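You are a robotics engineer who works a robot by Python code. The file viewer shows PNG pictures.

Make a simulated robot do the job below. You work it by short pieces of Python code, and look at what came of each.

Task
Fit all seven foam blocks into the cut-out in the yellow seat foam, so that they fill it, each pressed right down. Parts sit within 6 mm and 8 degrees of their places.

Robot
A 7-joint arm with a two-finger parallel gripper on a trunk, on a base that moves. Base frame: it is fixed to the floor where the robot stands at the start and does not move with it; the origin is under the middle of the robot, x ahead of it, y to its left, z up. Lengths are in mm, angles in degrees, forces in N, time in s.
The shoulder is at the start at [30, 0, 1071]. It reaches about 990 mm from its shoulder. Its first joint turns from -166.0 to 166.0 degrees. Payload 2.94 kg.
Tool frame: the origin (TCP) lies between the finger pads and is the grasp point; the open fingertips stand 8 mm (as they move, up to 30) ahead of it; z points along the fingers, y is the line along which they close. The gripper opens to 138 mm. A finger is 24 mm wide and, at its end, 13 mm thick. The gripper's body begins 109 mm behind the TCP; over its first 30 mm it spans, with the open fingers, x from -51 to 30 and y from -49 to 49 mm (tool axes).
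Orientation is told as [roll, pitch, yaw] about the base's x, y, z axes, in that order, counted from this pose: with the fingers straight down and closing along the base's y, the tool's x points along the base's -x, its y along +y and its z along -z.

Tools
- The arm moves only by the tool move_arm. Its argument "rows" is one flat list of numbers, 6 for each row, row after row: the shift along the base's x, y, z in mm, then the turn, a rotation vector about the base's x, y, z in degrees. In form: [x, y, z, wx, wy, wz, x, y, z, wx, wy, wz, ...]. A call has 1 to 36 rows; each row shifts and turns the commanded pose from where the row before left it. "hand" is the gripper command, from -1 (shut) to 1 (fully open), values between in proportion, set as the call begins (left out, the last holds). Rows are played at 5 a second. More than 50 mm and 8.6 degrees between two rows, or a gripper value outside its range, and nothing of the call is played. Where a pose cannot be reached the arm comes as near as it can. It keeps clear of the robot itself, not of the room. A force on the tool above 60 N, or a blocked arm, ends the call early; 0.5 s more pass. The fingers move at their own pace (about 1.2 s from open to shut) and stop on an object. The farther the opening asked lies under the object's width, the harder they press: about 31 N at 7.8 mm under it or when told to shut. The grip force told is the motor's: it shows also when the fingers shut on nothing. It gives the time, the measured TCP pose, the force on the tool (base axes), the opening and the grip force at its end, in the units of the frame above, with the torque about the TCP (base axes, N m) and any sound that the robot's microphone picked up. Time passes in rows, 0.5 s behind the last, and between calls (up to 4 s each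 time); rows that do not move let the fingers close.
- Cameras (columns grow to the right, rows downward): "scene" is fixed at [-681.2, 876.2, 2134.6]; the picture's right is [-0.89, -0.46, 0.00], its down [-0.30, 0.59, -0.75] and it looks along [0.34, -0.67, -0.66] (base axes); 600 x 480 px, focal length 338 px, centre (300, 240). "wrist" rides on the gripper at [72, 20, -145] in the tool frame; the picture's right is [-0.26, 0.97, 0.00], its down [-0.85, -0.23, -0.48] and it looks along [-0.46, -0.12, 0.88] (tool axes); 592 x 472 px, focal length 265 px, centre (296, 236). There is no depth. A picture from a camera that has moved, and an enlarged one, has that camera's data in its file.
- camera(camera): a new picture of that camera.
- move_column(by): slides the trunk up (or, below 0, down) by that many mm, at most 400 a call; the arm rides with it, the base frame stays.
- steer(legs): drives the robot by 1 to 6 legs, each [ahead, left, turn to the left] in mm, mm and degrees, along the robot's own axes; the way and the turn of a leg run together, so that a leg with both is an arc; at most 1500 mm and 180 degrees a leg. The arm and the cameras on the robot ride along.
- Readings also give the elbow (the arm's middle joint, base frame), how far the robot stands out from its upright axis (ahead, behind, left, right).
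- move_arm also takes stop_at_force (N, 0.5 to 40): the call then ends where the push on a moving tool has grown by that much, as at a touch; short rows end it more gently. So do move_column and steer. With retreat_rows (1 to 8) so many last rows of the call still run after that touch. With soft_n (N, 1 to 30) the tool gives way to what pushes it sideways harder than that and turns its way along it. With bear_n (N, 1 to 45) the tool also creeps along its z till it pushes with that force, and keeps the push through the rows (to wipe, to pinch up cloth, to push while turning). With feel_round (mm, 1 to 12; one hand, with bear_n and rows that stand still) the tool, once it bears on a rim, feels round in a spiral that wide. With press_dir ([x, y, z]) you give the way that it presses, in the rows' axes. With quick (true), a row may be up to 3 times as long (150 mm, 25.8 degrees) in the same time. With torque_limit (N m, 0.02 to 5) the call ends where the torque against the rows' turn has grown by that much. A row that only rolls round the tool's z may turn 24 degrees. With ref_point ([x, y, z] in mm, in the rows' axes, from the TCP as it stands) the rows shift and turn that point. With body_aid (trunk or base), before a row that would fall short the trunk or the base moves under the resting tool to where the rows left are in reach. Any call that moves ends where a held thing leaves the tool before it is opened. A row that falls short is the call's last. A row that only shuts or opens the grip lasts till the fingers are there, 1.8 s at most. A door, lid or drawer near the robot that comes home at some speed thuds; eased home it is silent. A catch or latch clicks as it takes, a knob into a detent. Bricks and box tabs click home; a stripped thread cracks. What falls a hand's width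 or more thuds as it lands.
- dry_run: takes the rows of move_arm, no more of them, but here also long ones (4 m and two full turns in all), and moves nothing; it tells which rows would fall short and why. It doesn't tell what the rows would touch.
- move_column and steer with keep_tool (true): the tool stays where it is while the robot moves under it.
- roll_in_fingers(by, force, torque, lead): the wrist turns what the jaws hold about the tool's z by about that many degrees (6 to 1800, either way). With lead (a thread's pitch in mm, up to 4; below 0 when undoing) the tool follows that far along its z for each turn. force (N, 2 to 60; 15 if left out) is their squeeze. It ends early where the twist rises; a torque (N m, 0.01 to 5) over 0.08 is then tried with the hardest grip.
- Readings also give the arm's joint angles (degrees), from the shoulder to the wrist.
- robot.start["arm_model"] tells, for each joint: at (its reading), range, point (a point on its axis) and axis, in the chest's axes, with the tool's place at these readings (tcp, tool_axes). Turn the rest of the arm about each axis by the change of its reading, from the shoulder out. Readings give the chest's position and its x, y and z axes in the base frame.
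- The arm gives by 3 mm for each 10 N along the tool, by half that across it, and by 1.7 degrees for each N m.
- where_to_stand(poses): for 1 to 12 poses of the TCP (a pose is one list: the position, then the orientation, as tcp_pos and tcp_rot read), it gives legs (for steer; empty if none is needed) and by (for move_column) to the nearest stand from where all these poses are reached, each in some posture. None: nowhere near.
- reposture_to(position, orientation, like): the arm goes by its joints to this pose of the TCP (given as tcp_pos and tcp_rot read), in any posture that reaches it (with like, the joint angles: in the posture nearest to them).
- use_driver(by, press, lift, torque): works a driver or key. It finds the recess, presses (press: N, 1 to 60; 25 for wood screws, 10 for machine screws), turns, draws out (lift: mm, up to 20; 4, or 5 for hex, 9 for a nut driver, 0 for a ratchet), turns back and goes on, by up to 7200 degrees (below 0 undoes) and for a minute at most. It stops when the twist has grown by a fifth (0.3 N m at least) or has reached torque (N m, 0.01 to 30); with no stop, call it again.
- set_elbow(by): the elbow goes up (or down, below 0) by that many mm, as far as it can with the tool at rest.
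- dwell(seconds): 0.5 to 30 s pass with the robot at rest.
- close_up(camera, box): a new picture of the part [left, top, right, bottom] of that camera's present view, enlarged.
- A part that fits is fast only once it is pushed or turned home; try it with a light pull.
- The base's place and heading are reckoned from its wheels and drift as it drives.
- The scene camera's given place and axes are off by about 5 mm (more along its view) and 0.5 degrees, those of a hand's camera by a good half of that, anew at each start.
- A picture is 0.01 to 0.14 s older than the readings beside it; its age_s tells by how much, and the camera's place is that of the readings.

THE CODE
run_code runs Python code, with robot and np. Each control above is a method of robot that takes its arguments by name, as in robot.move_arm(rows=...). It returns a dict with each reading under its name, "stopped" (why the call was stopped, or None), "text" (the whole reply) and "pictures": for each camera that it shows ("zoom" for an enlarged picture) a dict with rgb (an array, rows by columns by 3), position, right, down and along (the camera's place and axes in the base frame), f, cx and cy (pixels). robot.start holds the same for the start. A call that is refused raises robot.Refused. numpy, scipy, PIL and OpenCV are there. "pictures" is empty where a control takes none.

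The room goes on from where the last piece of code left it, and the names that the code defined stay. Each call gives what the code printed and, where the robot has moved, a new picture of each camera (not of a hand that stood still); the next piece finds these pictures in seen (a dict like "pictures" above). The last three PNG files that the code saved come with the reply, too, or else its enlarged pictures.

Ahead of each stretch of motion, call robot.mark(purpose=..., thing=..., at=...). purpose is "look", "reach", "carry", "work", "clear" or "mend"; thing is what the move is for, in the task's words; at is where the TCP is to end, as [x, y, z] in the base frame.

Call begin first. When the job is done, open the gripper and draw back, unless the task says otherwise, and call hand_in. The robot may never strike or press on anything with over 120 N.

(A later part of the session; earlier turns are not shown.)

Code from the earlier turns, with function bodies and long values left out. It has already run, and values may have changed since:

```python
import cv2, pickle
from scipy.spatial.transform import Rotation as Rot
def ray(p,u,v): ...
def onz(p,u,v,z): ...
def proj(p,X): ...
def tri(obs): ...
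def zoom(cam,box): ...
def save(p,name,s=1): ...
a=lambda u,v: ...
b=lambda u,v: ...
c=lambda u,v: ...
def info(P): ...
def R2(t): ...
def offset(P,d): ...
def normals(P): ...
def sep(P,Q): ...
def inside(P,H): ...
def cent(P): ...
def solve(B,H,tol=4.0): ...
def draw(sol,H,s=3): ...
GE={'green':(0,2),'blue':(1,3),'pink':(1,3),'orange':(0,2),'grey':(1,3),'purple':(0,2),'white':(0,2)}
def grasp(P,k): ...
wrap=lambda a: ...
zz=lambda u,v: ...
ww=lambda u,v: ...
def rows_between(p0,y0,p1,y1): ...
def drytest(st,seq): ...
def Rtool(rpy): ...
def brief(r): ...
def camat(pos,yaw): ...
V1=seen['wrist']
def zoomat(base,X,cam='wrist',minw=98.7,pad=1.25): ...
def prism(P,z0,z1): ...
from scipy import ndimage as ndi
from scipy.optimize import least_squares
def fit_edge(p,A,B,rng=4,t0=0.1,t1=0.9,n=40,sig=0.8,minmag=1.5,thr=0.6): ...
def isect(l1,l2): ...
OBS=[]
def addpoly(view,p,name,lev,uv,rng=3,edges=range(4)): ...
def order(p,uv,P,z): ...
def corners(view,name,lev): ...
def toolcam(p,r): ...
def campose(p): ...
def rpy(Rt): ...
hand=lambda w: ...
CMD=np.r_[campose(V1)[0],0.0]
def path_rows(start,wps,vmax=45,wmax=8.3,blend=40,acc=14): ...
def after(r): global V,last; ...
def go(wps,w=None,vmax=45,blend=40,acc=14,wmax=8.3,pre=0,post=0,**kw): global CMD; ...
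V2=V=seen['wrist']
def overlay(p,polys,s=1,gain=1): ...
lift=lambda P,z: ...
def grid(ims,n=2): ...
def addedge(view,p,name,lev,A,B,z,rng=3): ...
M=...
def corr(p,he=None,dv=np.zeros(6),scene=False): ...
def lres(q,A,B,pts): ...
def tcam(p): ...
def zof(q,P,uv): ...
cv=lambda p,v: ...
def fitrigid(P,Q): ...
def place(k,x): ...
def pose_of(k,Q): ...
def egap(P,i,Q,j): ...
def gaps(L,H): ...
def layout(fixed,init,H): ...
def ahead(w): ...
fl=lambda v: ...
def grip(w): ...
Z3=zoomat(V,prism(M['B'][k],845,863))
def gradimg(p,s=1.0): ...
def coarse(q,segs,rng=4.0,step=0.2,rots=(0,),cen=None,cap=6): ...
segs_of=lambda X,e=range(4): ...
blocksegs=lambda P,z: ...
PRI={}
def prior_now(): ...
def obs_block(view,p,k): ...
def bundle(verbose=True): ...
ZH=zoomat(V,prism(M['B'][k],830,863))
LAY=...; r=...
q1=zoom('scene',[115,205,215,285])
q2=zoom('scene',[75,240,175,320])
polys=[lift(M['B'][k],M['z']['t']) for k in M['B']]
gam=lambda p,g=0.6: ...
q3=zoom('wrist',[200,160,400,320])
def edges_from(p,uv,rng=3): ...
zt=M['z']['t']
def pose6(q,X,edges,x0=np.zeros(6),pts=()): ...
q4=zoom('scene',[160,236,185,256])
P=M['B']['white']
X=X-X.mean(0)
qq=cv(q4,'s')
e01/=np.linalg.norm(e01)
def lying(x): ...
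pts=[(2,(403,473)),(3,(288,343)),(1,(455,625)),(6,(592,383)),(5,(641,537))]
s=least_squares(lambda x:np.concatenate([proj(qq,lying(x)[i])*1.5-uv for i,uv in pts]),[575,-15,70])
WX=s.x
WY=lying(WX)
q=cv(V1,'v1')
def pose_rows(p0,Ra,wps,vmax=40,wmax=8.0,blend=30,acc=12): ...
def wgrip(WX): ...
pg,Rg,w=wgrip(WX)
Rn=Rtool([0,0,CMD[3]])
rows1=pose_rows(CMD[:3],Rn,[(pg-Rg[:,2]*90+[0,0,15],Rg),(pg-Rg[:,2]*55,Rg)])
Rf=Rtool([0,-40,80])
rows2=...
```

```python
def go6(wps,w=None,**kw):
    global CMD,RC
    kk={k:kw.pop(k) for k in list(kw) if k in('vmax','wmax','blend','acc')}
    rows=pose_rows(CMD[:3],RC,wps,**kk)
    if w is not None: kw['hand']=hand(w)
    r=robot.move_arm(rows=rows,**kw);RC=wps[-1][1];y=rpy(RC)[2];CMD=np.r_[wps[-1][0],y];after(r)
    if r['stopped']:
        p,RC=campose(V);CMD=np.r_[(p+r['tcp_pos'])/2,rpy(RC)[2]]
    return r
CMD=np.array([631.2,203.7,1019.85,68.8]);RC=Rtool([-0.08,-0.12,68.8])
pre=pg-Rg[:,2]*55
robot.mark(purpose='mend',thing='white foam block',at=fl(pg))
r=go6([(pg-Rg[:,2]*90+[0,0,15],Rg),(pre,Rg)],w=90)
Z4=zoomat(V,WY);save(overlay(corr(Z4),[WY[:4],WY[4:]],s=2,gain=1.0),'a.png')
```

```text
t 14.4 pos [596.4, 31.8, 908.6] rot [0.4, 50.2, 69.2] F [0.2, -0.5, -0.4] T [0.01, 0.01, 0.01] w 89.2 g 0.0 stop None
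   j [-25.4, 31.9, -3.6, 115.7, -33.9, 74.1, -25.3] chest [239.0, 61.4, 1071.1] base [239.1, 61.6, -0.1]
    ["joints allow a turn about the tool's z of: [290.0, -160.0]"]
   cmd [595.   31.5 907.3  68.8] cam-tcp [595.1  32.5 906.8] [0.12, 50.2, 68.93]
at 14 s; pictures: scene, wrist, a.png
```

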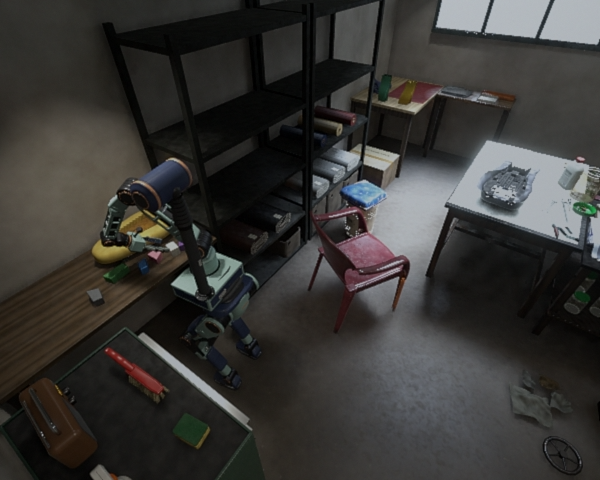

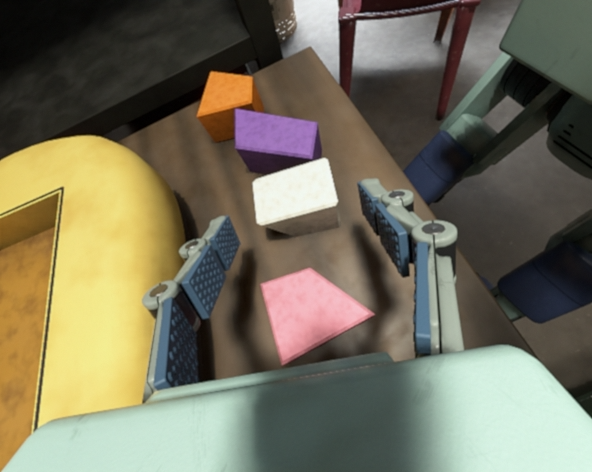

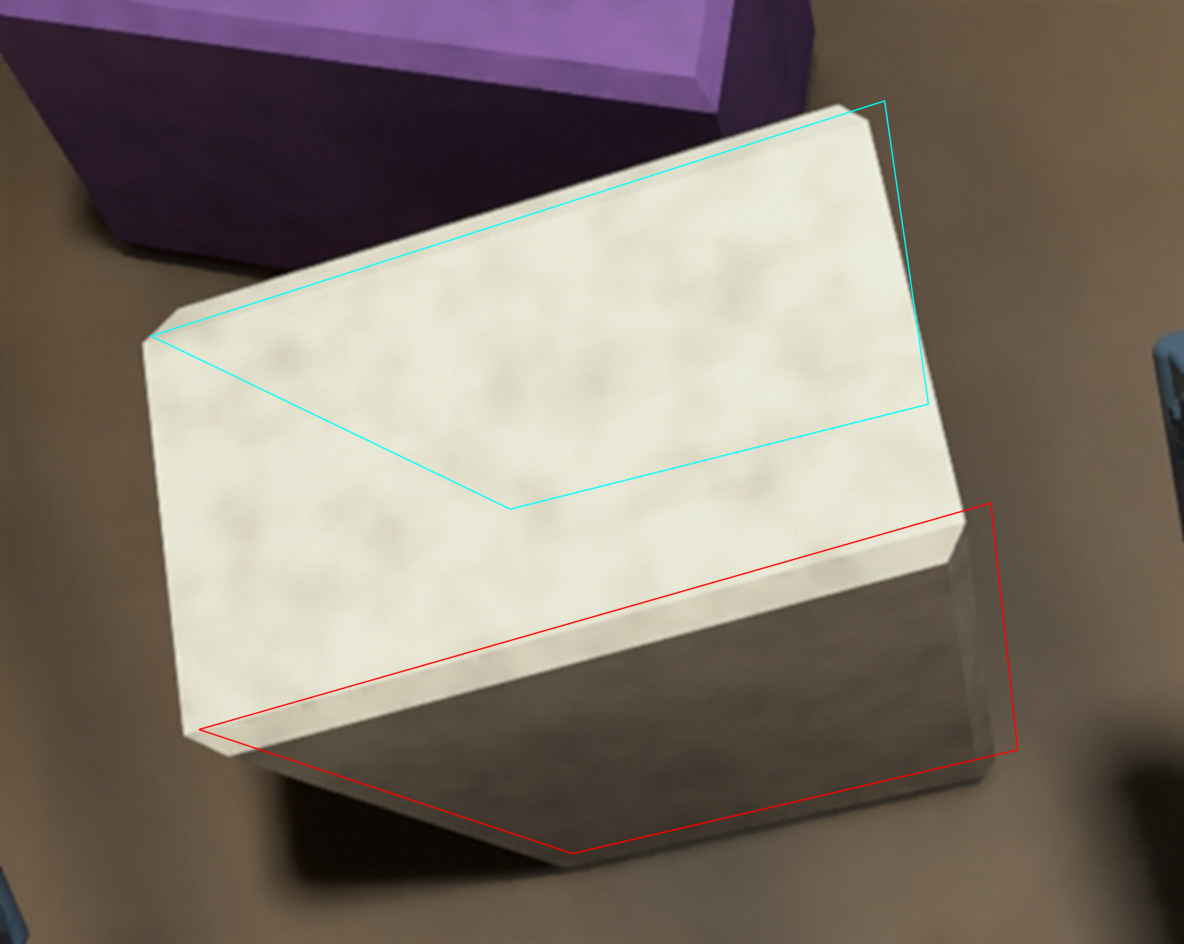

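```python
V4=V
Z4p=zoomat(V,prism(M['B']['pink'],850,865));Z4o=zoomat(V,prism(M['B']['orange'],830,865));Z4u=zoom('wrist',[225,100,331,184.5]);Z4h=zoom('wrist',[0,170,296,406])
obs_block('v4',Z4p,'pink');obs_block('v4',Z4o,'orange');bundle(False)
q=cv(Z4h,'v4');save(overlay(q,[lift(M['H'],M['z']['r'])],s=3)[:900,:700],'b.png')
bundle()
q=cv(Z4,'v4');P=M['B']['white'];P0=P-P.mean(0)
def lying2(x):
    Xx=np.r_[prism(P0,x[4]/2,-x[4]/2),lift(offset(P0,-x[5]),x[4]/2+x[6]),lift(offset(P0,-x[7]),-x[4]/2-x[8])]
    n=np.array([np.cos(np.radians(x[2])),np.sin(np.radians(x[2])),0]);l=np.array([-n[1],n[0],0])
    A=np.array([l,np.cross(n,l),n]).T@np.array([e01,np.cross([0,0,1],e01),[0,0,1]])
    Y=Xx@A.T;return Y+[x[0],x[1],x[3]-Y[:,2].min()]
pts=[(2,(966,521)),(3,(183,736)),(6,(868,120)),(7,(142,343)),(10,(948,562)),(11,(228,757)),(14,(839,103)),(15,(178,309)),(1,(994,757)),(9,(981,777))]
s=least_squares(lambda x:np.concatenate([proj(q,lying2(x)[i])*2-uv for i,uv in pts]),[571,-14,69,820,40,2.3,2,2.3,2]);print(s.x,s.fun);WX2=s.x;WY=lying2(WX2);print(WY[:8])
save(Z4u,'a.png',1.5)
```

```text
pink [-1.   0.6  0. ] [40, 40, 40, 40]
orange [-4.  -3.4  0. ] [9, 21, None, 40]
rms px 0.25 bad [('v4', 'orange', 3, 't', 1.6)]
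z {'t': (863.5, 1.2), 'r': (921.0, 1.7), 'f': (891.4, 1.9)}
he [-0.35, 1.13, -0.12, 0.06, -0.0, -0.3] [0.73, 0.72, 0.76, 0.09, 0.09, 0.18]
s [3.36, -4.15, -1.34, 0.35, 0.05, -0.01]
v0 [0.31, -0.36, 0.03, -0.02, -0.01, -0.14]
v1 [-0.33, 0.68, -0.01, -0.13, 0.05, 0.04]
v2 [-0.87, -0.01, 0.89, -0.21, -0.01, 0.03]
v3 [1.12, -0.61, -0.17, 0.05, 0.04, 0.05]
v4 [1.39, -1.2, -0.16, 0.86, 0.12, -0.05]
H [[779.0, 94.0], [727.7, -90.5], [872.7, -119.2], [881.0, 75.1]] (24099, array([191.5, 147.8, 194.5, 103.8]), array([95. , 85.7, 81.2, 98.1]))
[573.4 -15.2  68.3 818.   39.8   1.9   2.2   2.1   4. ] [ 1.7  1.1  1.7 -1.4  0.5  0.4 -1.7 -0.3  3.4  1.3 -0.5  0.7 -0.9  1.5
 -1.2 -1.2 -1.  -0.2 -3.2 -2.5]
[[595.9  -2.8 818. ]
 [554.3  13.8 818.2]
 [554.7  13.6 868.9]
 [617.9 -11.5 863. ]
 [581.2 -39.8 818. ]
 [539.6 -23.2 818.2]
 [540.  -23.4 868.9]
 [603.2 -48.5 863. ]]
at 14 s; pictures: b.png, a.png
```

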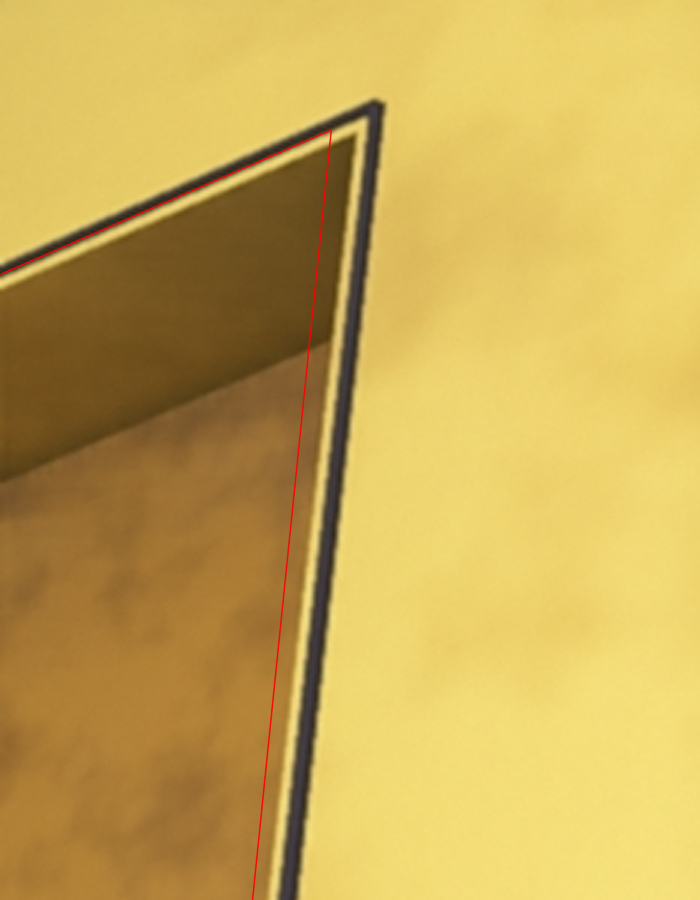

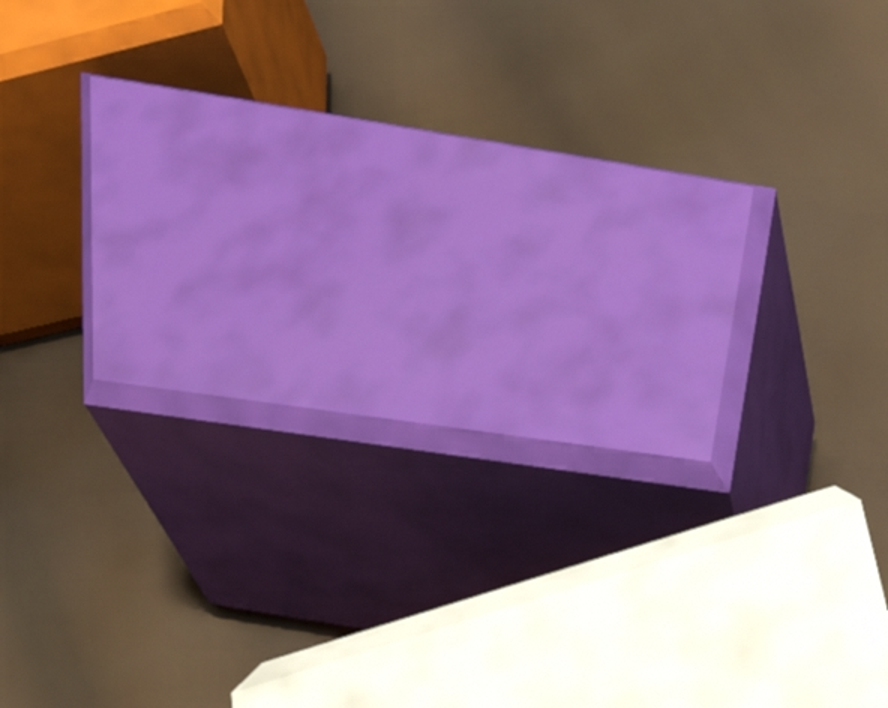

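```python
OBS[:]=[o for o in OBS if not(o[0]=='v4' and o[2]=='orange')]
blocksegs=lambda P,z:segs_of(lift(P,z))+segs_of(lift(offset(P,-2.0),z+2.0))
def vis(q,P,z):
    n=normals(P);out=[]
    for i in range(4):
        d=q['position']-np.r_[(P[i]+P[(i+1)%4])/2,z];d/=np.linalg.norm(d)
        if d@np.r_[n[i],1]/2**.5>0.12: out.append(i)
    return out
keep=[]
for o in OBS:
    if o[2]!='hole' and o[3] not in vis(o[1],M['B'][o[2]],863): print('drop',o[0],o[2],o[3])
    else: keep.append(o)
OBS[:]=keep;bundle(False)
q=cv(Z4o,'v4');q2=cv(Z4h,'v4')
save(grid([overlay(q,[lift(M['B']['orange'],M['z']['t']),lift(offset(M['B']['orange'],-2),M['z']['t']+2)]),overlay(q2,[lift(M['H'],M['z']['r'])],s=3)[:472,:592]]),'a.png')
bundle()
```

```text
drop s orange 2
drop s purple 2
drop s pink 2
drop s blue 2
drop s green 2
drop s white 2
drop v1 grey 3
drop s grey 2
drop v2 grey 3
drop v3 green 2
rms px 0.14 bad []
z {'t': (863.5, 1.1), 'r': (923.7, 2.0), 'f': (894.3, 2.2)}
he [-0.12, 1.35, -0.32, 0.17, 0.07, -0.01] [0.68, 0.67, 0.68, 0.09, 0.09, 0.15]
s [2.05, 2.1, -5.01, 0.33, -0.14, -0.28]
v0 [-0.65, 1.01, 0.33, -0.01, -0.03, -0.14]
v1 [-0.13, 0.27, -0.07, -0.02, -0.01, 0.04]
v2 [-0.73, -0.12, 0.67, -0.09, -0.02, 0.02]
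v3 [1.43, -0.63, -0.34, 0.06, 0.04, 0.04]
v4 [0.62, -0.7, 0.3, 0.02, 0.08, 0.03]
H [[777.5, 92.4], [725.7, -90.6], [869.5, -119.8], [878.7, 73.1]] (23769, array([190.2, 146.8, 193.1, 103. ]), array([95. , 85.7, 81.2, 98.1]))
at 14 s; pictures: a.png
```

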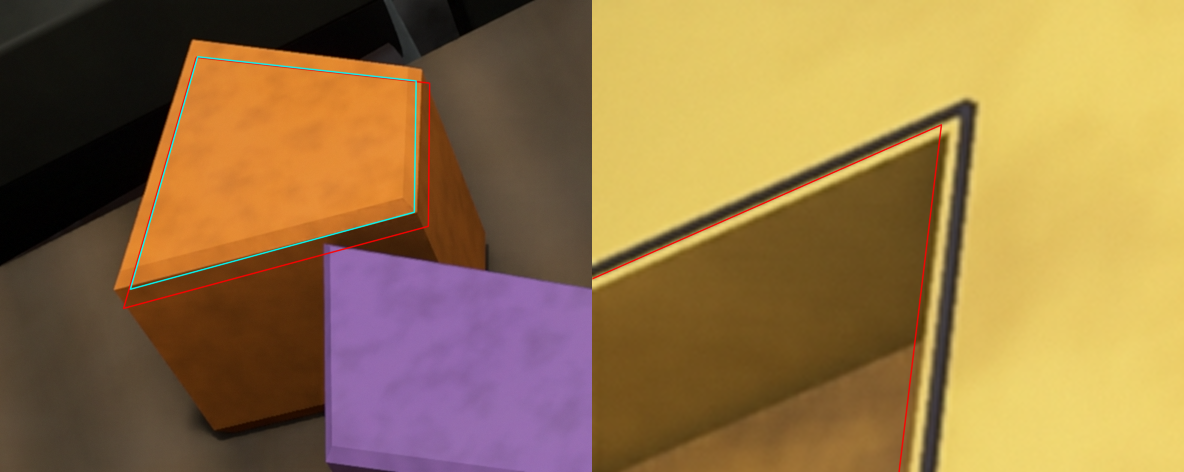

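```python
Z4h=zoom('wrist',[0,175,98.7,253.7]);Z4h2=zoom('wrist',[0,300,98.7,378.7])
def rim_edge(p,q,A,B,inward,rng_mm=3.0,t0=0.03,t1=0.97,n=60):
    # first rising brightness step from the inside of the cut-out to the light band
    im=p['rgb'].astype(np.float32).sum(2);A=np.array(A);B=np.array(B);ts=np.linspace(t0,t1,n);ss=np.arange(-rng_mm-3,rng_mm+6,0.05)
    X=A+ts[:,None,None]*(B-A)-ss[None,:,None]*np.r_[inward,0];uv=proj(q,X)
    ok=(uv.min((1,2))>1)&(uv[...,0].max(1)<im.shape[1]-1)&(uv[...,1].max(1)<im.shape[0]-1)
    if ok.sum()<5: return None
    pr=ndi.map_coordinates(im,[uv[...,1]-.5,uv[...,0]-.5],order=1)[ok];g=ndi.gaussian_filter1d(pr,3,axis=1,order=1)
    gm=np.median(g,0);i0=int(3/0.05);sc=[gm[i]-gm[i+30:i+48].min()+gm[i+62:i+90].max() for i in range(i0,i0+int(2*rng_mm/0.05))]
    s=ss[i0+int(np.argmax(sc))];tt=ts[ok][[0,-1]]
    e=proj(q,A+tt[:,None]*(B-A)-s*np.r_[inward,0]);return fit_edge(p,e[0],e[1],rng=2,t0=0,t1=1),s
def obs_rim(view,p,edges,q=None,**kw):
    q=q or corr(p,dv=M['views'].get(view,PRI.get(view,np.zeros(6))));X=lift(M['H'],M['z']['r']);n=normals(M['H']);out=[]
    for i in edges:
        f=rim_edge(p,q,X[i],X[(i+1)%4],-n[i],**kw)
        if f and f[0] and f[0][1]>=12: OBS.append((view,{k:v for k,v in p.items() if k!='rgb'},'hole',i,'r',f[0][0]));out.append((i,f[0][1],round(f[1],1)))
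    print('rim',out)
def showobs(p,n,s=1,gain=1):
    im=overlay(p,[],s=s,gain=gain)
    for o in OBS[-n:]:
        if o[1]['cx']==p['cx'] and o[1]['cy']==p['cy']: cv2.polylines(im,[np.round((o[5]*s-.5)*16).astype(np.int32)],False,(255,0,0),1,cv2.LINE_AA,4)
    return im
obs_rim('v4',Z4h,[0,1]);obs_rim('v4',Z4h2,[0]);save(grid([showobs(Z4h,3),showobs(Z4h2,3)]),'a.png');bundle()
LAY=layout({},LAY,M['H']);print({k:v.round(1).tolist() for k,v in gaps(LAY,M['H']).items()})
q=cv(Z4,'v4');P=M['B']['white'];P0=P-P.mean(0);e01=np.r_[P[1]-P[0],0];e01/=np.linalg.norm(e01)
s=least_squares(lambda x:np.concatenate([proj(q,lying2(x)[i])*2-uv for i,uv in pts]),WX2);print(s.x,s.fun);WX2=s.x;WY=lying2(WX2);print(WY[:8])
```

```text
rim [(0, 40, np.float64(1.2)), (1, 40, np.float64(-1.6))]
rim []
rms px 0.14 bad []
z {'t': (863.5, 1.1), 'r': (922.0, 1.1), 'f': (892.4, 1.2)}
he [0.15, 1.35, -0.27, 0.19, 0.03, -0.02] [0.64, 0.67, 0.67, 0.08, 0.08, 0.13]
s [4.64, 1.6, -3.11, 0.34, -0.05, -0.28]
v0 [-0.62, 1.15, 0.29, -0.01, -0.03, -0.16]
v1 [-0.15, 0.3, -0.04, -0.01, -0.02, 0.04]
v2 [-0.75, -0.12, 0.63, -0.13, -0.03, 0.02]
v3 [1.44, -0.62, -0.34, 0.05, 0.04, 0.05]
v4 [0.65, -0.73, 0.29, 0.05, 0.07, 0.02]
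H [[778.4, 92.4], [726.5, -91.5], [871.1, -120.9], [880.3, 73.0]] (24026, array([191.1, 147.6, 194.1, 103.7]), array([95. , 85.7, 81.2, 98.1]))
{('white', 'wall0'): [0.6, 0.5], ('white', 'wall1'): [0.6, 0.5], ('purple', 'wall1'): [0.7, 0.5], ('purple', 'wall2'): [0.6, 0.6], ('orange', 'wall2'): [0.5, 0.5], ('grey', 'wall0'): [0.6, 0.9], ('pink', 'wall0'): [0.8, 0.5], ('blue', 'wall2'): [1.0, 0.8], ('green', 'wall2'): [0.4, 0.2], ('green', 'wall3'): [0.6, 0.5], ('green', 'wall0'): [0.5, 0.3], ('white', 'purple'): [0.5, 0.5], ('white', 'grey'): [1.2, 0.9], ('purple', 'grey'): [1.3, 1.1], ('purple', 'orange'): [0.8, 0.6], ('orange', 'grey'): [0.7, 0.5], ('orange', 'blue'): [1.2, 1.4], ('grey', 'blue'): [1.6, 1.6], ('grey', 'pink'): [0.7, 0.5], ('pink', 'blue'): [0.7, 0.6], ('pink', 'green'): [1.2, 1.1], ('blue', 'green'): [0.7, 0.5]}
[573.2 -16.1  68.2 819.7  40.    2.    2.2   2.    4. ] [-0.8 -1.3  1.  -2.  -0.8 -0.5  0.4  0.7  0.4 -0.4 -0.  -0.  -0.9  0.3
 -0.6  0.   2.4  3.3 -0.8  0.5]
[[595.9  -3.6 819.7]
 [554.3  13.  819.7]
 [554.6  12.9 870.4]
 [617.8 -12.4 864.8]
 [581.1 -40.8 819.7]
 [539.5 -24.1 819.7]
 [539.8 -24.2 870.4]
 [602.9 -49.5 864.8]]
at 14 s; pictures: a.png
```

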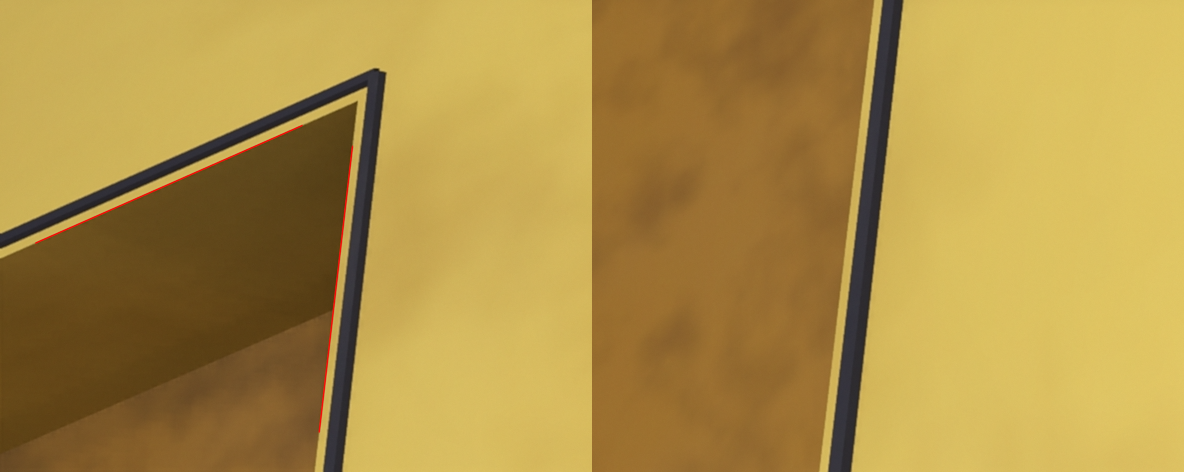

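```python
ZTAB=819.6
n=np.array([np.cos(np.radians(WX2[2])),np.sin(np.radians(WX2[2])),0]);l=np.array([-n[1],n[0],0])
e3=(WY[3]+WY[7])/2;w=(WY[2]-e3)@l;c_=e3+l*w/2;Rg=Rtool([0,50,WX2[2]]);pg=c_+n*6+Rg[:,2]*(20-ahead(w));print(pg,w)
robot.mark(purpose='mend',thing='white foam block',at=fl(pg))
r=go6([(pg,Rg)],vmax=20,acc=10)
ZA=zoomat(V,WY)
r=grip(w-3.0)
ZB=zoomat(V,WY)
save(grid([overlay(corr(p),[WY[:4],WY[4:8]]) for p in (ZA,ZB)]),'a.png',1.5)
```

```text
[582.8  -8.3 868.8] 68.04038468555852
t 15.8 pos [582.4, -7.2, 868.4] rot [0.2, 50.1, 68.6] F [-0.6, -0.6, 0.0] T [0.01, -0.01, 0.01] w 89.2 g 0.1 stop None
   j [-22.8, 35.0, -5.7, 120.6, -37.3, 65.9, -23.0] chest [238.9, 61.4, 1071.1] base [239.1, 61.6, -0.1]
    ["joints allow a turn about the tool's z of: [290.0, -160.0]"]
   cmd [582.8  -8.3 868.8  68.2] cam-tcp [580.7  -7.3 868.6] [0.1, 50.18, 68.46]
t 16.3 pos [582.3, -7.2, 868.5] rot [0.2, 50.1, 68.6] F [0.1, -0.6, 0.2] T [-0.02, 0.0, 0.01] w 67.7 g 7.7 stop None
   j [-22.8, 34.9, -5.7, 120.6, -37.3, 65.8, -23.0] chest [238.9, 61.4, 1071.1] base [239.1, 61.6, -0.1]
    ['mean force: [-0.16, 0.17, 0.3]', "joints allow a turn about the tool's z of: [290.0, -160.0]"]
   cmd [582.8  -8.3 868.8  68.2] cam-tcp [580.6  -7.2 868.8] [0.06, 50.16, 68.44]
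at 16 s; pictures: scene, wrist, a.png
```

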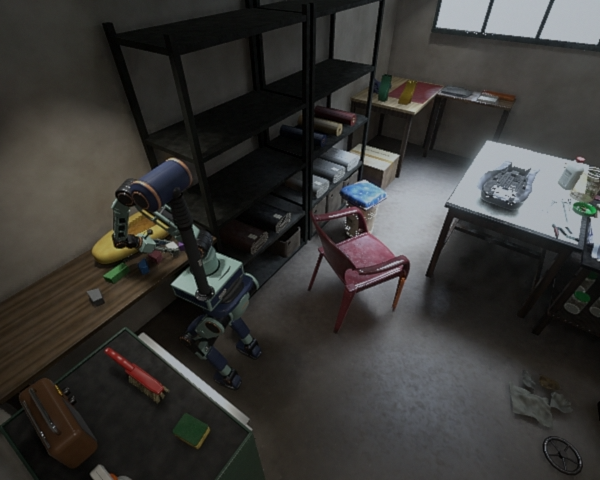

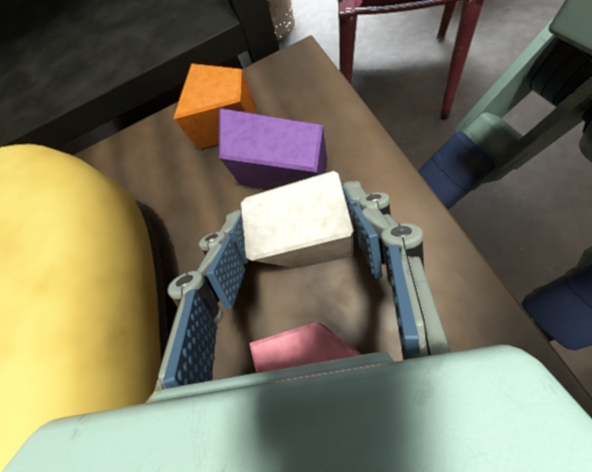

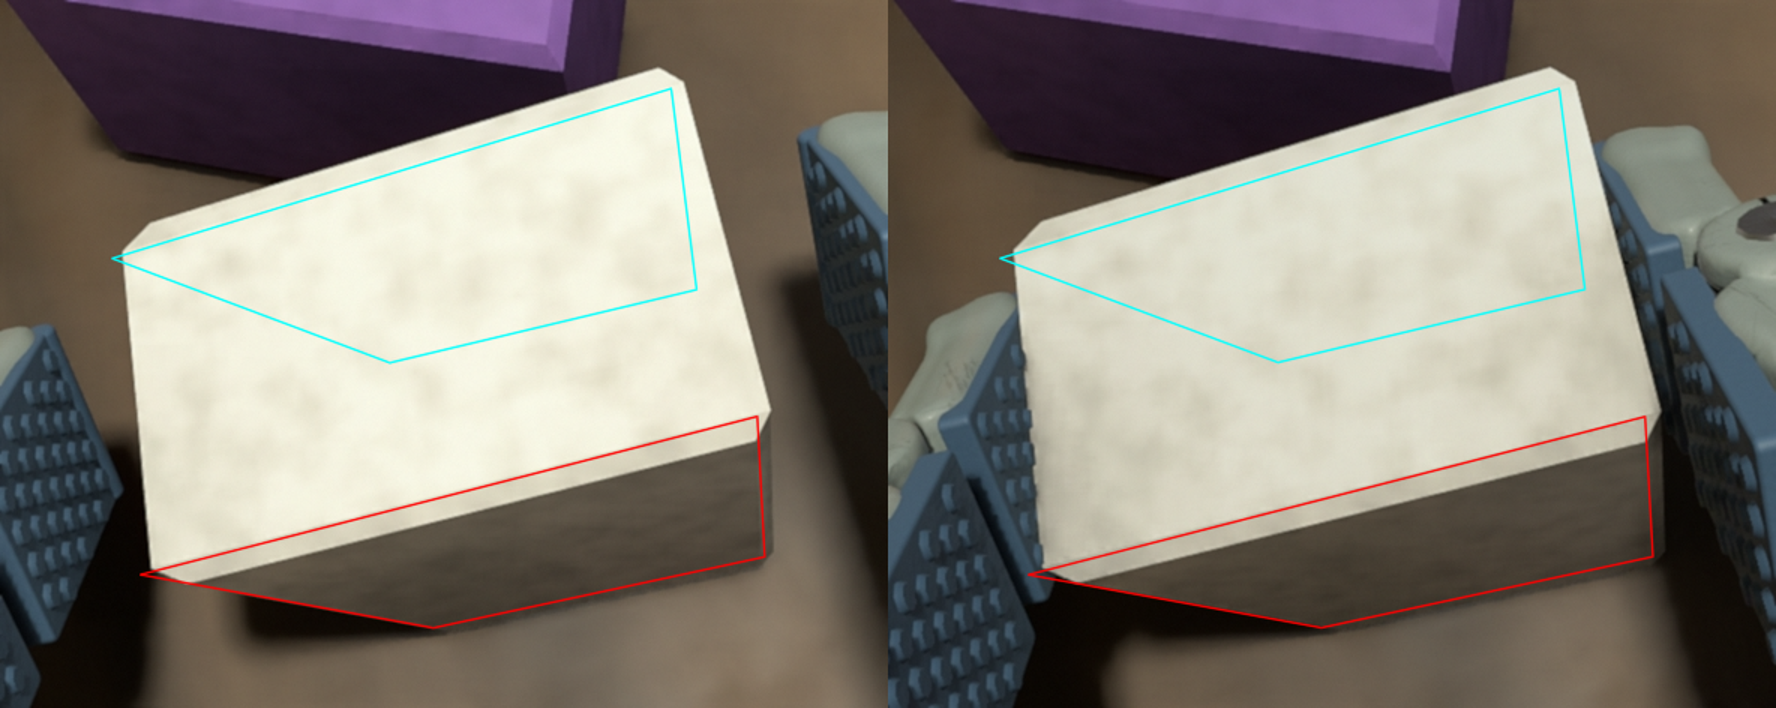

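```python
Rf=Rtool([0,-40,76]);A=Rf@Rg.T
Yf=(WY-pg)@A.T;pf=np.array([590,280,0])-np.r_[Yf[:4,:2].mean(0),0];pf[2]=ZTAB-Yf[:,2].min();print(pf)
robot.mark(purpose='mend',thing='white foam block',at=fl(pf))
r=go6([([*pg[:2],950],Rg),([*pf[:2],940],Rf),(pf+[0,0,7],Rf)],vmax=28,wmax=7.5,acc=8,blend=30)
ZC=zoom('wrist',[230,162,370,273.6]);save(grid([ZB['rgb'],ZC['rgb']]),'a.png',1.5)
save(gam(zoom('scene',[85,235,185,315]),.8),'b.png',1.5)
```

```text
[589.7 254.1 854.4]
t 20.9 pos [588.6, 253.4, 860.9] rot [0.0, -40.0, 76.0] F [-0.2, -0.1, -0.3] T [0.02, 0.01, -0.03] w 67.7 g 7.5 stop None
   j [-3.8, 19.7, 0.9, 145.0, 89.6, 37.2, -155.8] chest [239.0, 61.4, 1071.1] base [239.1, 61.6, -0.1]
    ["joints allow a turn about the tool's z of: [330.0, -10.0]"]
   cmd [589.7 254.1 861.4  76. ] cam-tcp [587.4 252.4 860.9] [0.18, -39.83, 75.84]
at 21 s; pictures: scene, wrist, a.png, b.png
```

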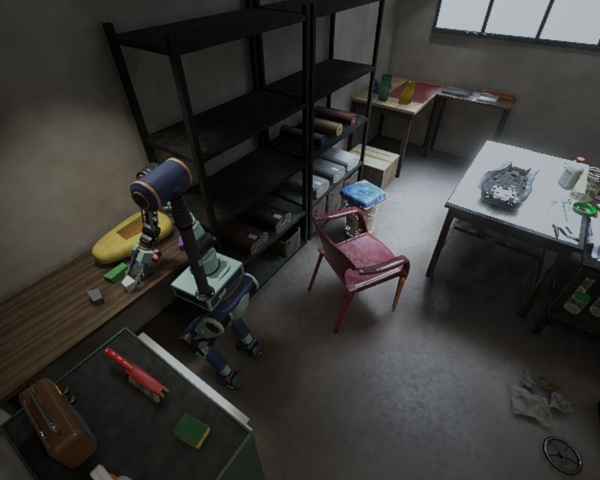

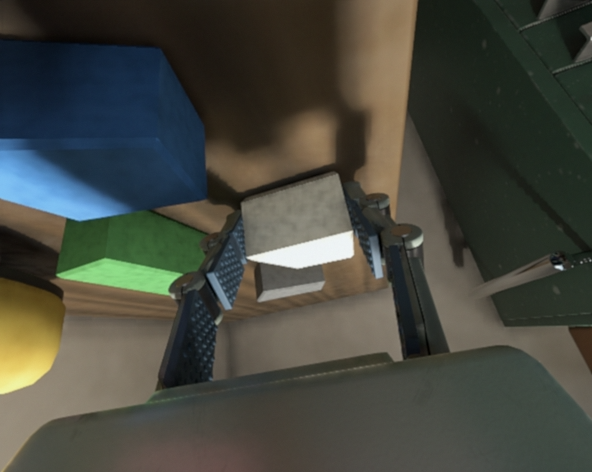

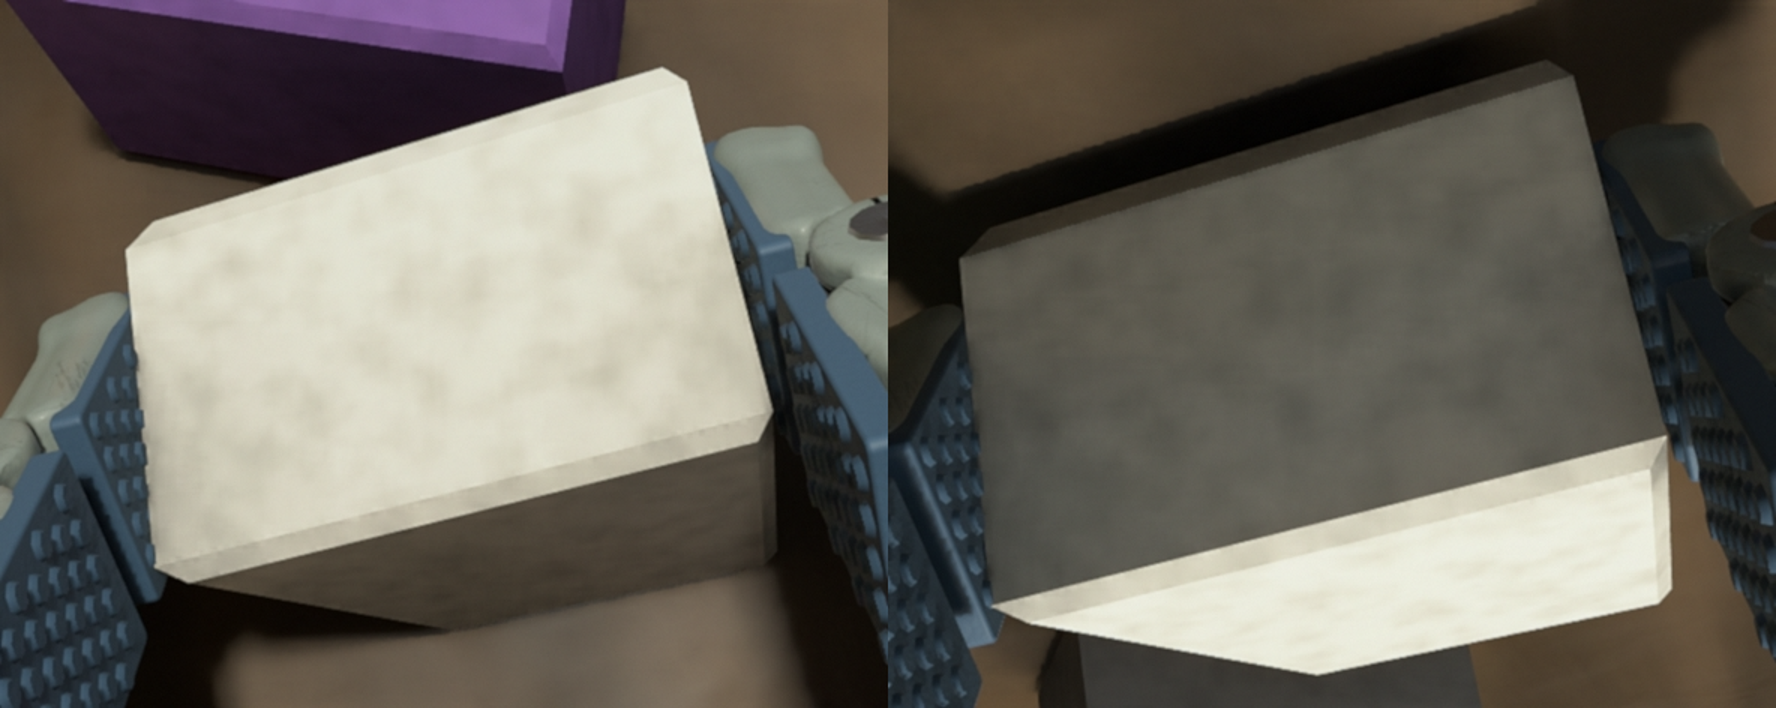

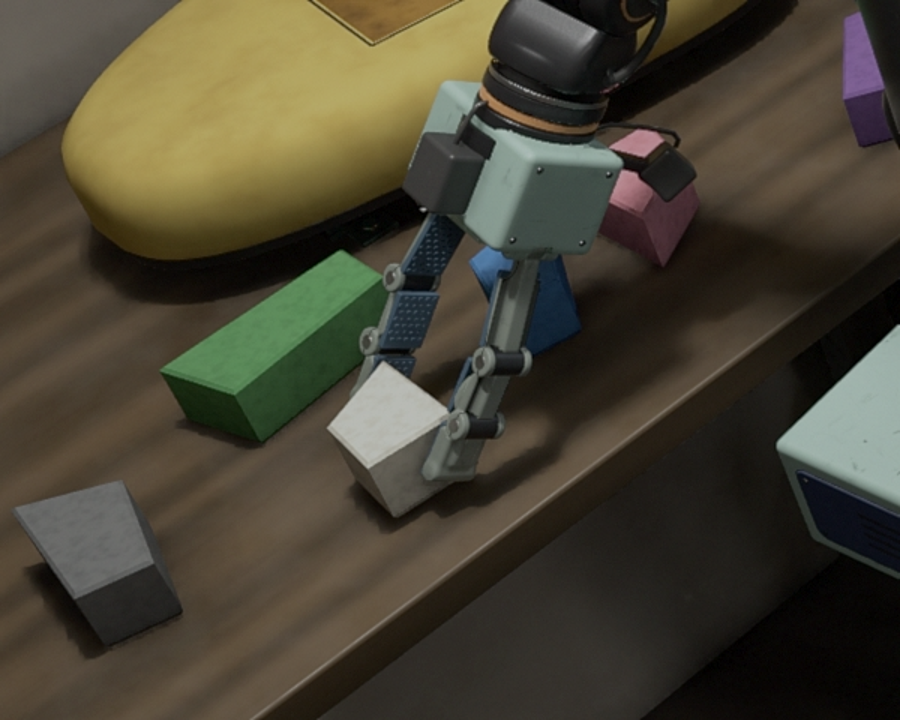

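```python
r=go6([(pf+[0,1,0.3],Rf)],vmax=5,acc=5)
r=grip(84)
M['T']={k:v.copy() for k,v in M['B'].items()}
M['T']['white']=(Yf+pf)[:4,:2]+[-1,0]
g=grasp(M['T']['white'],'white');print(g)
Rv=Rtool([0,0,g[1]])
wps=[(pf+[-3,-12,60],Rf),([*g[0],935],Rv)]
print(robot.dry_run(rows=pose_rows(CMD[:3],RC,wps))['text'])
robot.mark(purpose='mend',thing='white foam block',at=fl([*g[0],935]))
r=go6(wps)
ZA=zoomat(V,prism(M['T']['white'],830,865));save(overlay(corr(ZA),[lift(M['T']['white'],M['z']['t'])]),'a.png')
```

```text
t 21.9 pos [588.8, 253.9, 855.6] rot [-0.2, -40.0, 76.2] F [-0.8, 0.9, 2.1] T [0.0, -0.08, 0.0] w 67.7 g 7.7 stop None
   j [-4.0, 21.0, 1.2, 145.0, 91.7, 37.0, -158.1] chest [238.8, 61.3, 1071.2] base [239.1, 61.6, -0.1]
    ["joints allow a turn about the tool's z of: [330.0, -10.0]"]
   cmd [589.7 255.1 854.7  76. ] cam-tcp [588.  254.2 854.6] [0.16, -39.97, 75.92]
t 22.7 pos [589.6, 255.0, 854.7] rot [-0.2, -40.0, 76.2] F [0.2, 0.7, 0.2] T [0.02, 0.02, 0.01] w 84.0 g 0.0 stop None
   j [-3.9, 21.2, 1.2, 145.1, 92.0, 37.0, -158.5] chest [238.9, 61.4, 1071.1] base [239.1, 61.6, -0.1]
    ['mean force: [0.05, 0.13, 0.59]', "joints allow a turn about the tool's z of: [330.0, -10.0]"]
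   cmd [589.7 255.1 854.7  76. ] cam-tcp [587.2 253.8 854.1] [0.03, -39.93, 75.93]
(array([588.9, 279.8]), np.float64(-11.657394895696278), np.float64(48.34418513428965), (np.float64(-27.3), np.float64(17.5), np.float64(0.0)))
every row is in reach
t 26.6 pos [588.5, 279.7, 934.0] rot [-0.1, 0.1, -11.6] F [0.2, -0.2, 1.2] T [-0.03, 0.0, 0.02] w 84.0 g 0.2 stop None
   j [-29.7, 11.7, 5.2, 120.6, -1.3, 47.8, 47.1] chest [238.9, 61.4, 1071.1] base [239.1, 61.6, -0.1]
    ["joints allow a turn about the tool's z of: [130.0, -230.0]"]
   cmd [588.9 279.8 935.  -11.7] cam-tcp [588.2 281.2 935.4] [0.05, 0.17, -11.6]
at 27 s; pictures: scene, wrist, a.png
```

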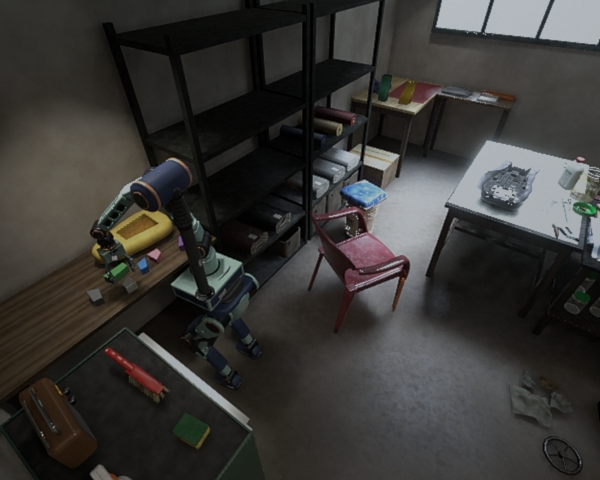

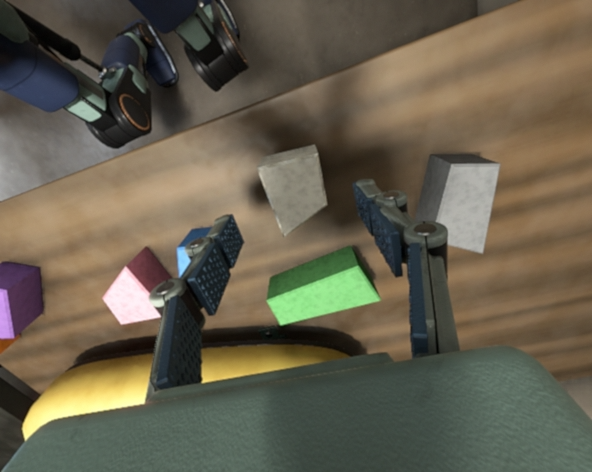

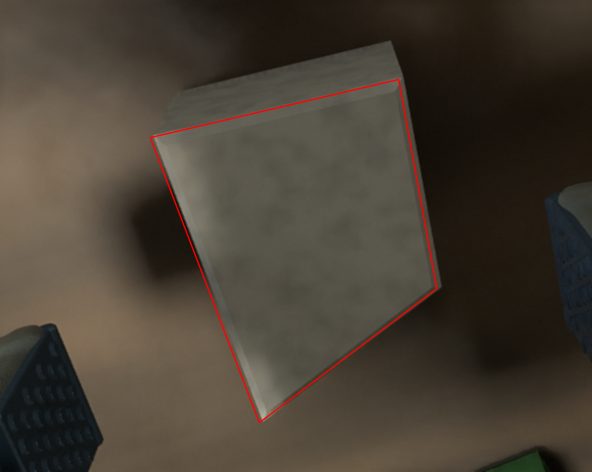

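```python
def obs_block(view,p,k,edges=None):
    q=corr(p);P=M['B'][k];z=M['z']['t'];d,_=coarse(q,blocksegs(P,z))
    e=[i for i in vis(q,P,z) if edges is None or i in edges]
    print(k,d,e,addpoly(view,p,k,'t',proj(q,lift(P,z)+d),rng=2.5,edges=e));PRI[view]=prior_now()
for k in('green','grey'): obs_block('v5',zoomat(V,prism(M['B'][k],850,866)),k)
bundle()
def grasp(P,k):
    i,j=GE[k];n=normals(P);d=n[i]-n[j];d/=np.linalg.norm(d);t=np.array([d[1],-d[0]])
    s1=sorted([P[i]@t,P[(i+1)%4]@t]);s2=sorted([P[j]@t,P[(j+1)%4]@t])
    lo,hi=max(s1[0],s2[0]),min(s1[1],s2[1]);c=cent(P)
    s=np.clip(c@t,min(lo+22,(lo+hi)/2),max(hi-22,(lo+hi)/2))
    q=[np.linalg.solve(np.array([n[e],t]),[n[e]@P[e],s]) for e in (i,j)]
    w=np.linalg.norm(q[0]-q[1])+24*abs(n[i]@t)/abs(n[i]@d)
    return (q[0]+q[1])/2,wrap(np.degrees(np.arctan2(t[1],t[0]))+(180 if k in('purple','grey') else 0)),w
def fitblock(q,P,z,rng=3.5,rots=(0,),edges=None,freez=False):
    c=P.mean(0);d,th=coarse(q,blocksegs(P,z),rng=rng,rots=rots,cen=c,step=0.25)
    x=np.r_[d[:2],th,0];mk=lambda x:lift((P-c)@R2(np.radians(x[2])).T+c+x[:2],z+x[3])
    es=[i for i in vis(q,P,z) if edges is None or i in edges]
    for rg in (4,2.5):
        uv=proj(q,mk(x));E=[(i,fit_edge(q,uv[i],uv[(i+1)%4],rg,minmag=0.7)) for i in es];E=[(i,f) for i,f in E if f and f[1]>=12]
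        s=least_squares(lambda x:np.r_[np.concatenate([lres(q,mk(x)[i],mk(x)[(i+1)%4],f[0]) for i,f in E]),x[3]*(0.05 if freez else 50)],x+1e-3,loss='soft_l1',f_scale=0.5);x=s.x
    print('   fit',x.round(2).tolist(),[(i,f[1]) for i,f in E],'res',np.abs(s.fun[:-1]).max().round(2))
    return mk(x)
k='white';g=grasp(M['T'][k],k);DEP={k:14.0};zg=M['z']['t']+2-DEP[k]+ahead(g[2]);print(g,zg)
robot.mark(purpose='reach',thing='white foam block',at=fl([*g[0],zg]))
r=go([[*g[0],905,g[1]],[*g[0],zg,g[1]]],w=g[2]+16)
r=grip(g[2]-3.3)
def inhand(k,first=False,rots=(0,)):
    global ZA
    pos,Rt=campose(V)
    if first:
        dv=prior_now();ZA=zoomat(V,prism(M['T'][k],845,866));q=corr(ZA,dv=dv);X=fitblock(q,M['T'][k],M['z']['t'],rots=rots,freez=True);pos=pos+dv[:3]
    else:
        X=INH[k]@Rt.T+pos;ZA=zoomat(V,np.r_[X,X-[0,0,20]]);q=corr(ZA);X=fitblock(q,X[:,:2],X[:,2].mean(),rots=rots,freez=True)
    INH[k]=(X-pos)@Rt;print('   in hand',INH[k].round(1).tolist());return overlay(q,[X],gain=1.3)
INH={};im1=inhand(k,True)
if 5<r['grip_force']<14:
    LAY=layout({},LAY,M['H']);h=grasp(LAY[k],k);tg=h[0]+[4.5,3]
    robot.mark(purpose='carry',thing='white foam block',at=fl([*h[0],953]))
    r=go([[*CMD[:2],1010,CMD[3]],[*tg,1010,h[1]],[*tg,992,h[1]]],blend=55,vmax=32,acc=9)
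    save(grid([im1,inhand(k)]),'a.png')
```

```text
green [0.8 1.  0. ] [0, 1, 3] [40, 40, 40]
grey [0.4 2.  0. ] [0, 1, 2, 3] [40, 34, 30, 23]
rms px 0.16 bad []
z {'t': (863.5, 0.9), 'r': (922.0, 0.9), 'f': (892.4, 1.0)}
he [0.0, 1.13, -0.27, 0.14, 0.04, -0.01] [0.48, 0.49, 0.66, 0.07, 0.07, 0.12]
s [4.6, 1.98, -2.78, 0.34, -0.05, -0.29]
v0 [-0.61, 1.06, 0.26, -0.01, -0.02, -0.14]
v1 [-0.15, 0.27, 0.07, -0.02, -0.02, 0.04]
v2 [-0.71, -0.13, 0.87, -0.09, -0.04, 0.03]
v3 [1.43, -0.6, -0.17, 0.05, 0.03, 0.05]
v4 [0.6, -0.65, 0.42, 0.06, 0.07, 0.04]
v5 [0.33, -0.99, -1.13, -0.02, -0.0, -0.02]
H [[778.6, 92.4], [726.5, -91.4], [871.1, -120.9], [880.4, 73.0]] (24027, array([191.1, 147.6, 194.1, 103.7]), array([95. , 85.7, 81.3, 98. ]))
(array([584.5, 280.7]), np.float64(-11.657394895696285), np.float64(49.69493194415584)) 879.9650340138451
t 27.9 pos [584.1, 280.3, 878.8] rot [-0.1, 0.1, -11.7] F [-0.5, -0.2, 0.2] T [0.0, 0.0, 0.01] w 66.0 g 0.1 stop None
   j [-30.4, 17.6, 5.0, 124.1, -2.3, 38.5, 48.5] chest [238.9, 61.3, 1071.1] base [239.1, 61.6, -0.1]
    ["joints allow a turn about the tool's z of: [180.0, -270.0]"]
   cmd [584.5 280.7 880.  -11.7] cam-tcp [583.3 281.6 878.2] [0.08, 0.18, -11.68]
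t 28.6 pos [584.1, 280.4, 878.7] rot [-0.1, 0.1, -11.7] F [-0.7, -0.2, 0.1] T [0.01, -0.01, 0.02] w 49.7 g 7.6 stop None
   j [-30.4, 17.6, 5.0, 124.1, -2.3, 38.5, 48.6] chest [238.9, 61.4, 1071.1] base [239.1, 61.6, -0.1]
    ['mean force: [0.2, -0.1, 0.18]', "joints allow a turn about the tool's z of: [180.0, -270.0]"]
   cmd [584.5 280.7 880.  -11.7] cam-tcp [583.3 281.7 878.1] [0.07, 0.17, -11.68]
   fit [0.62, -0.44, 0.12, 0.36] [(0, 31), (1, 40), (2, 37), (3, 32)] res 0.2
   in hand [[-23.2, 23.1, 15.0], [21.6, 24.8, 15.1], [23.2, -25.9, 15.0], [-45.0, -22.9, 14.8]]
t 33.2 pos [760.7, -69.5, 991.5] rot [-0.1, 0.1, -13.9] F [-0.1, -0.4, -0.2] T [0.05, 0.02, 0.0] w 49.7 g 8.0 stop None
   j [3.0, 25.2, -15.7, 91.3, 7.3, 64.6, -6.5] chest [238.9, 61.4, 1071.1] base [239.1, 61.6, -0.1]
    ["joints allow a turn about the tool's z of: [220.0, -180.0]"]
   cmd [761.6 -69.2 992.  -13.9] cam-tcp [761.3 -69.  991.2] [0.1, 0.13, -14.06]
   fit [-0.01, 0.03, -0.04, 0.07] [(0, 31), (1, 40), (2, 34), (3, 40)] res 0.41
   in hand [[-23.2, 23.1, 14.9], [21.6, 24.8, 15.0], [23.2, -25.8, 14.9], [-45.0, -22.9, 14.8]]
at 33 s; pictures: scene, wrist, a.png
```

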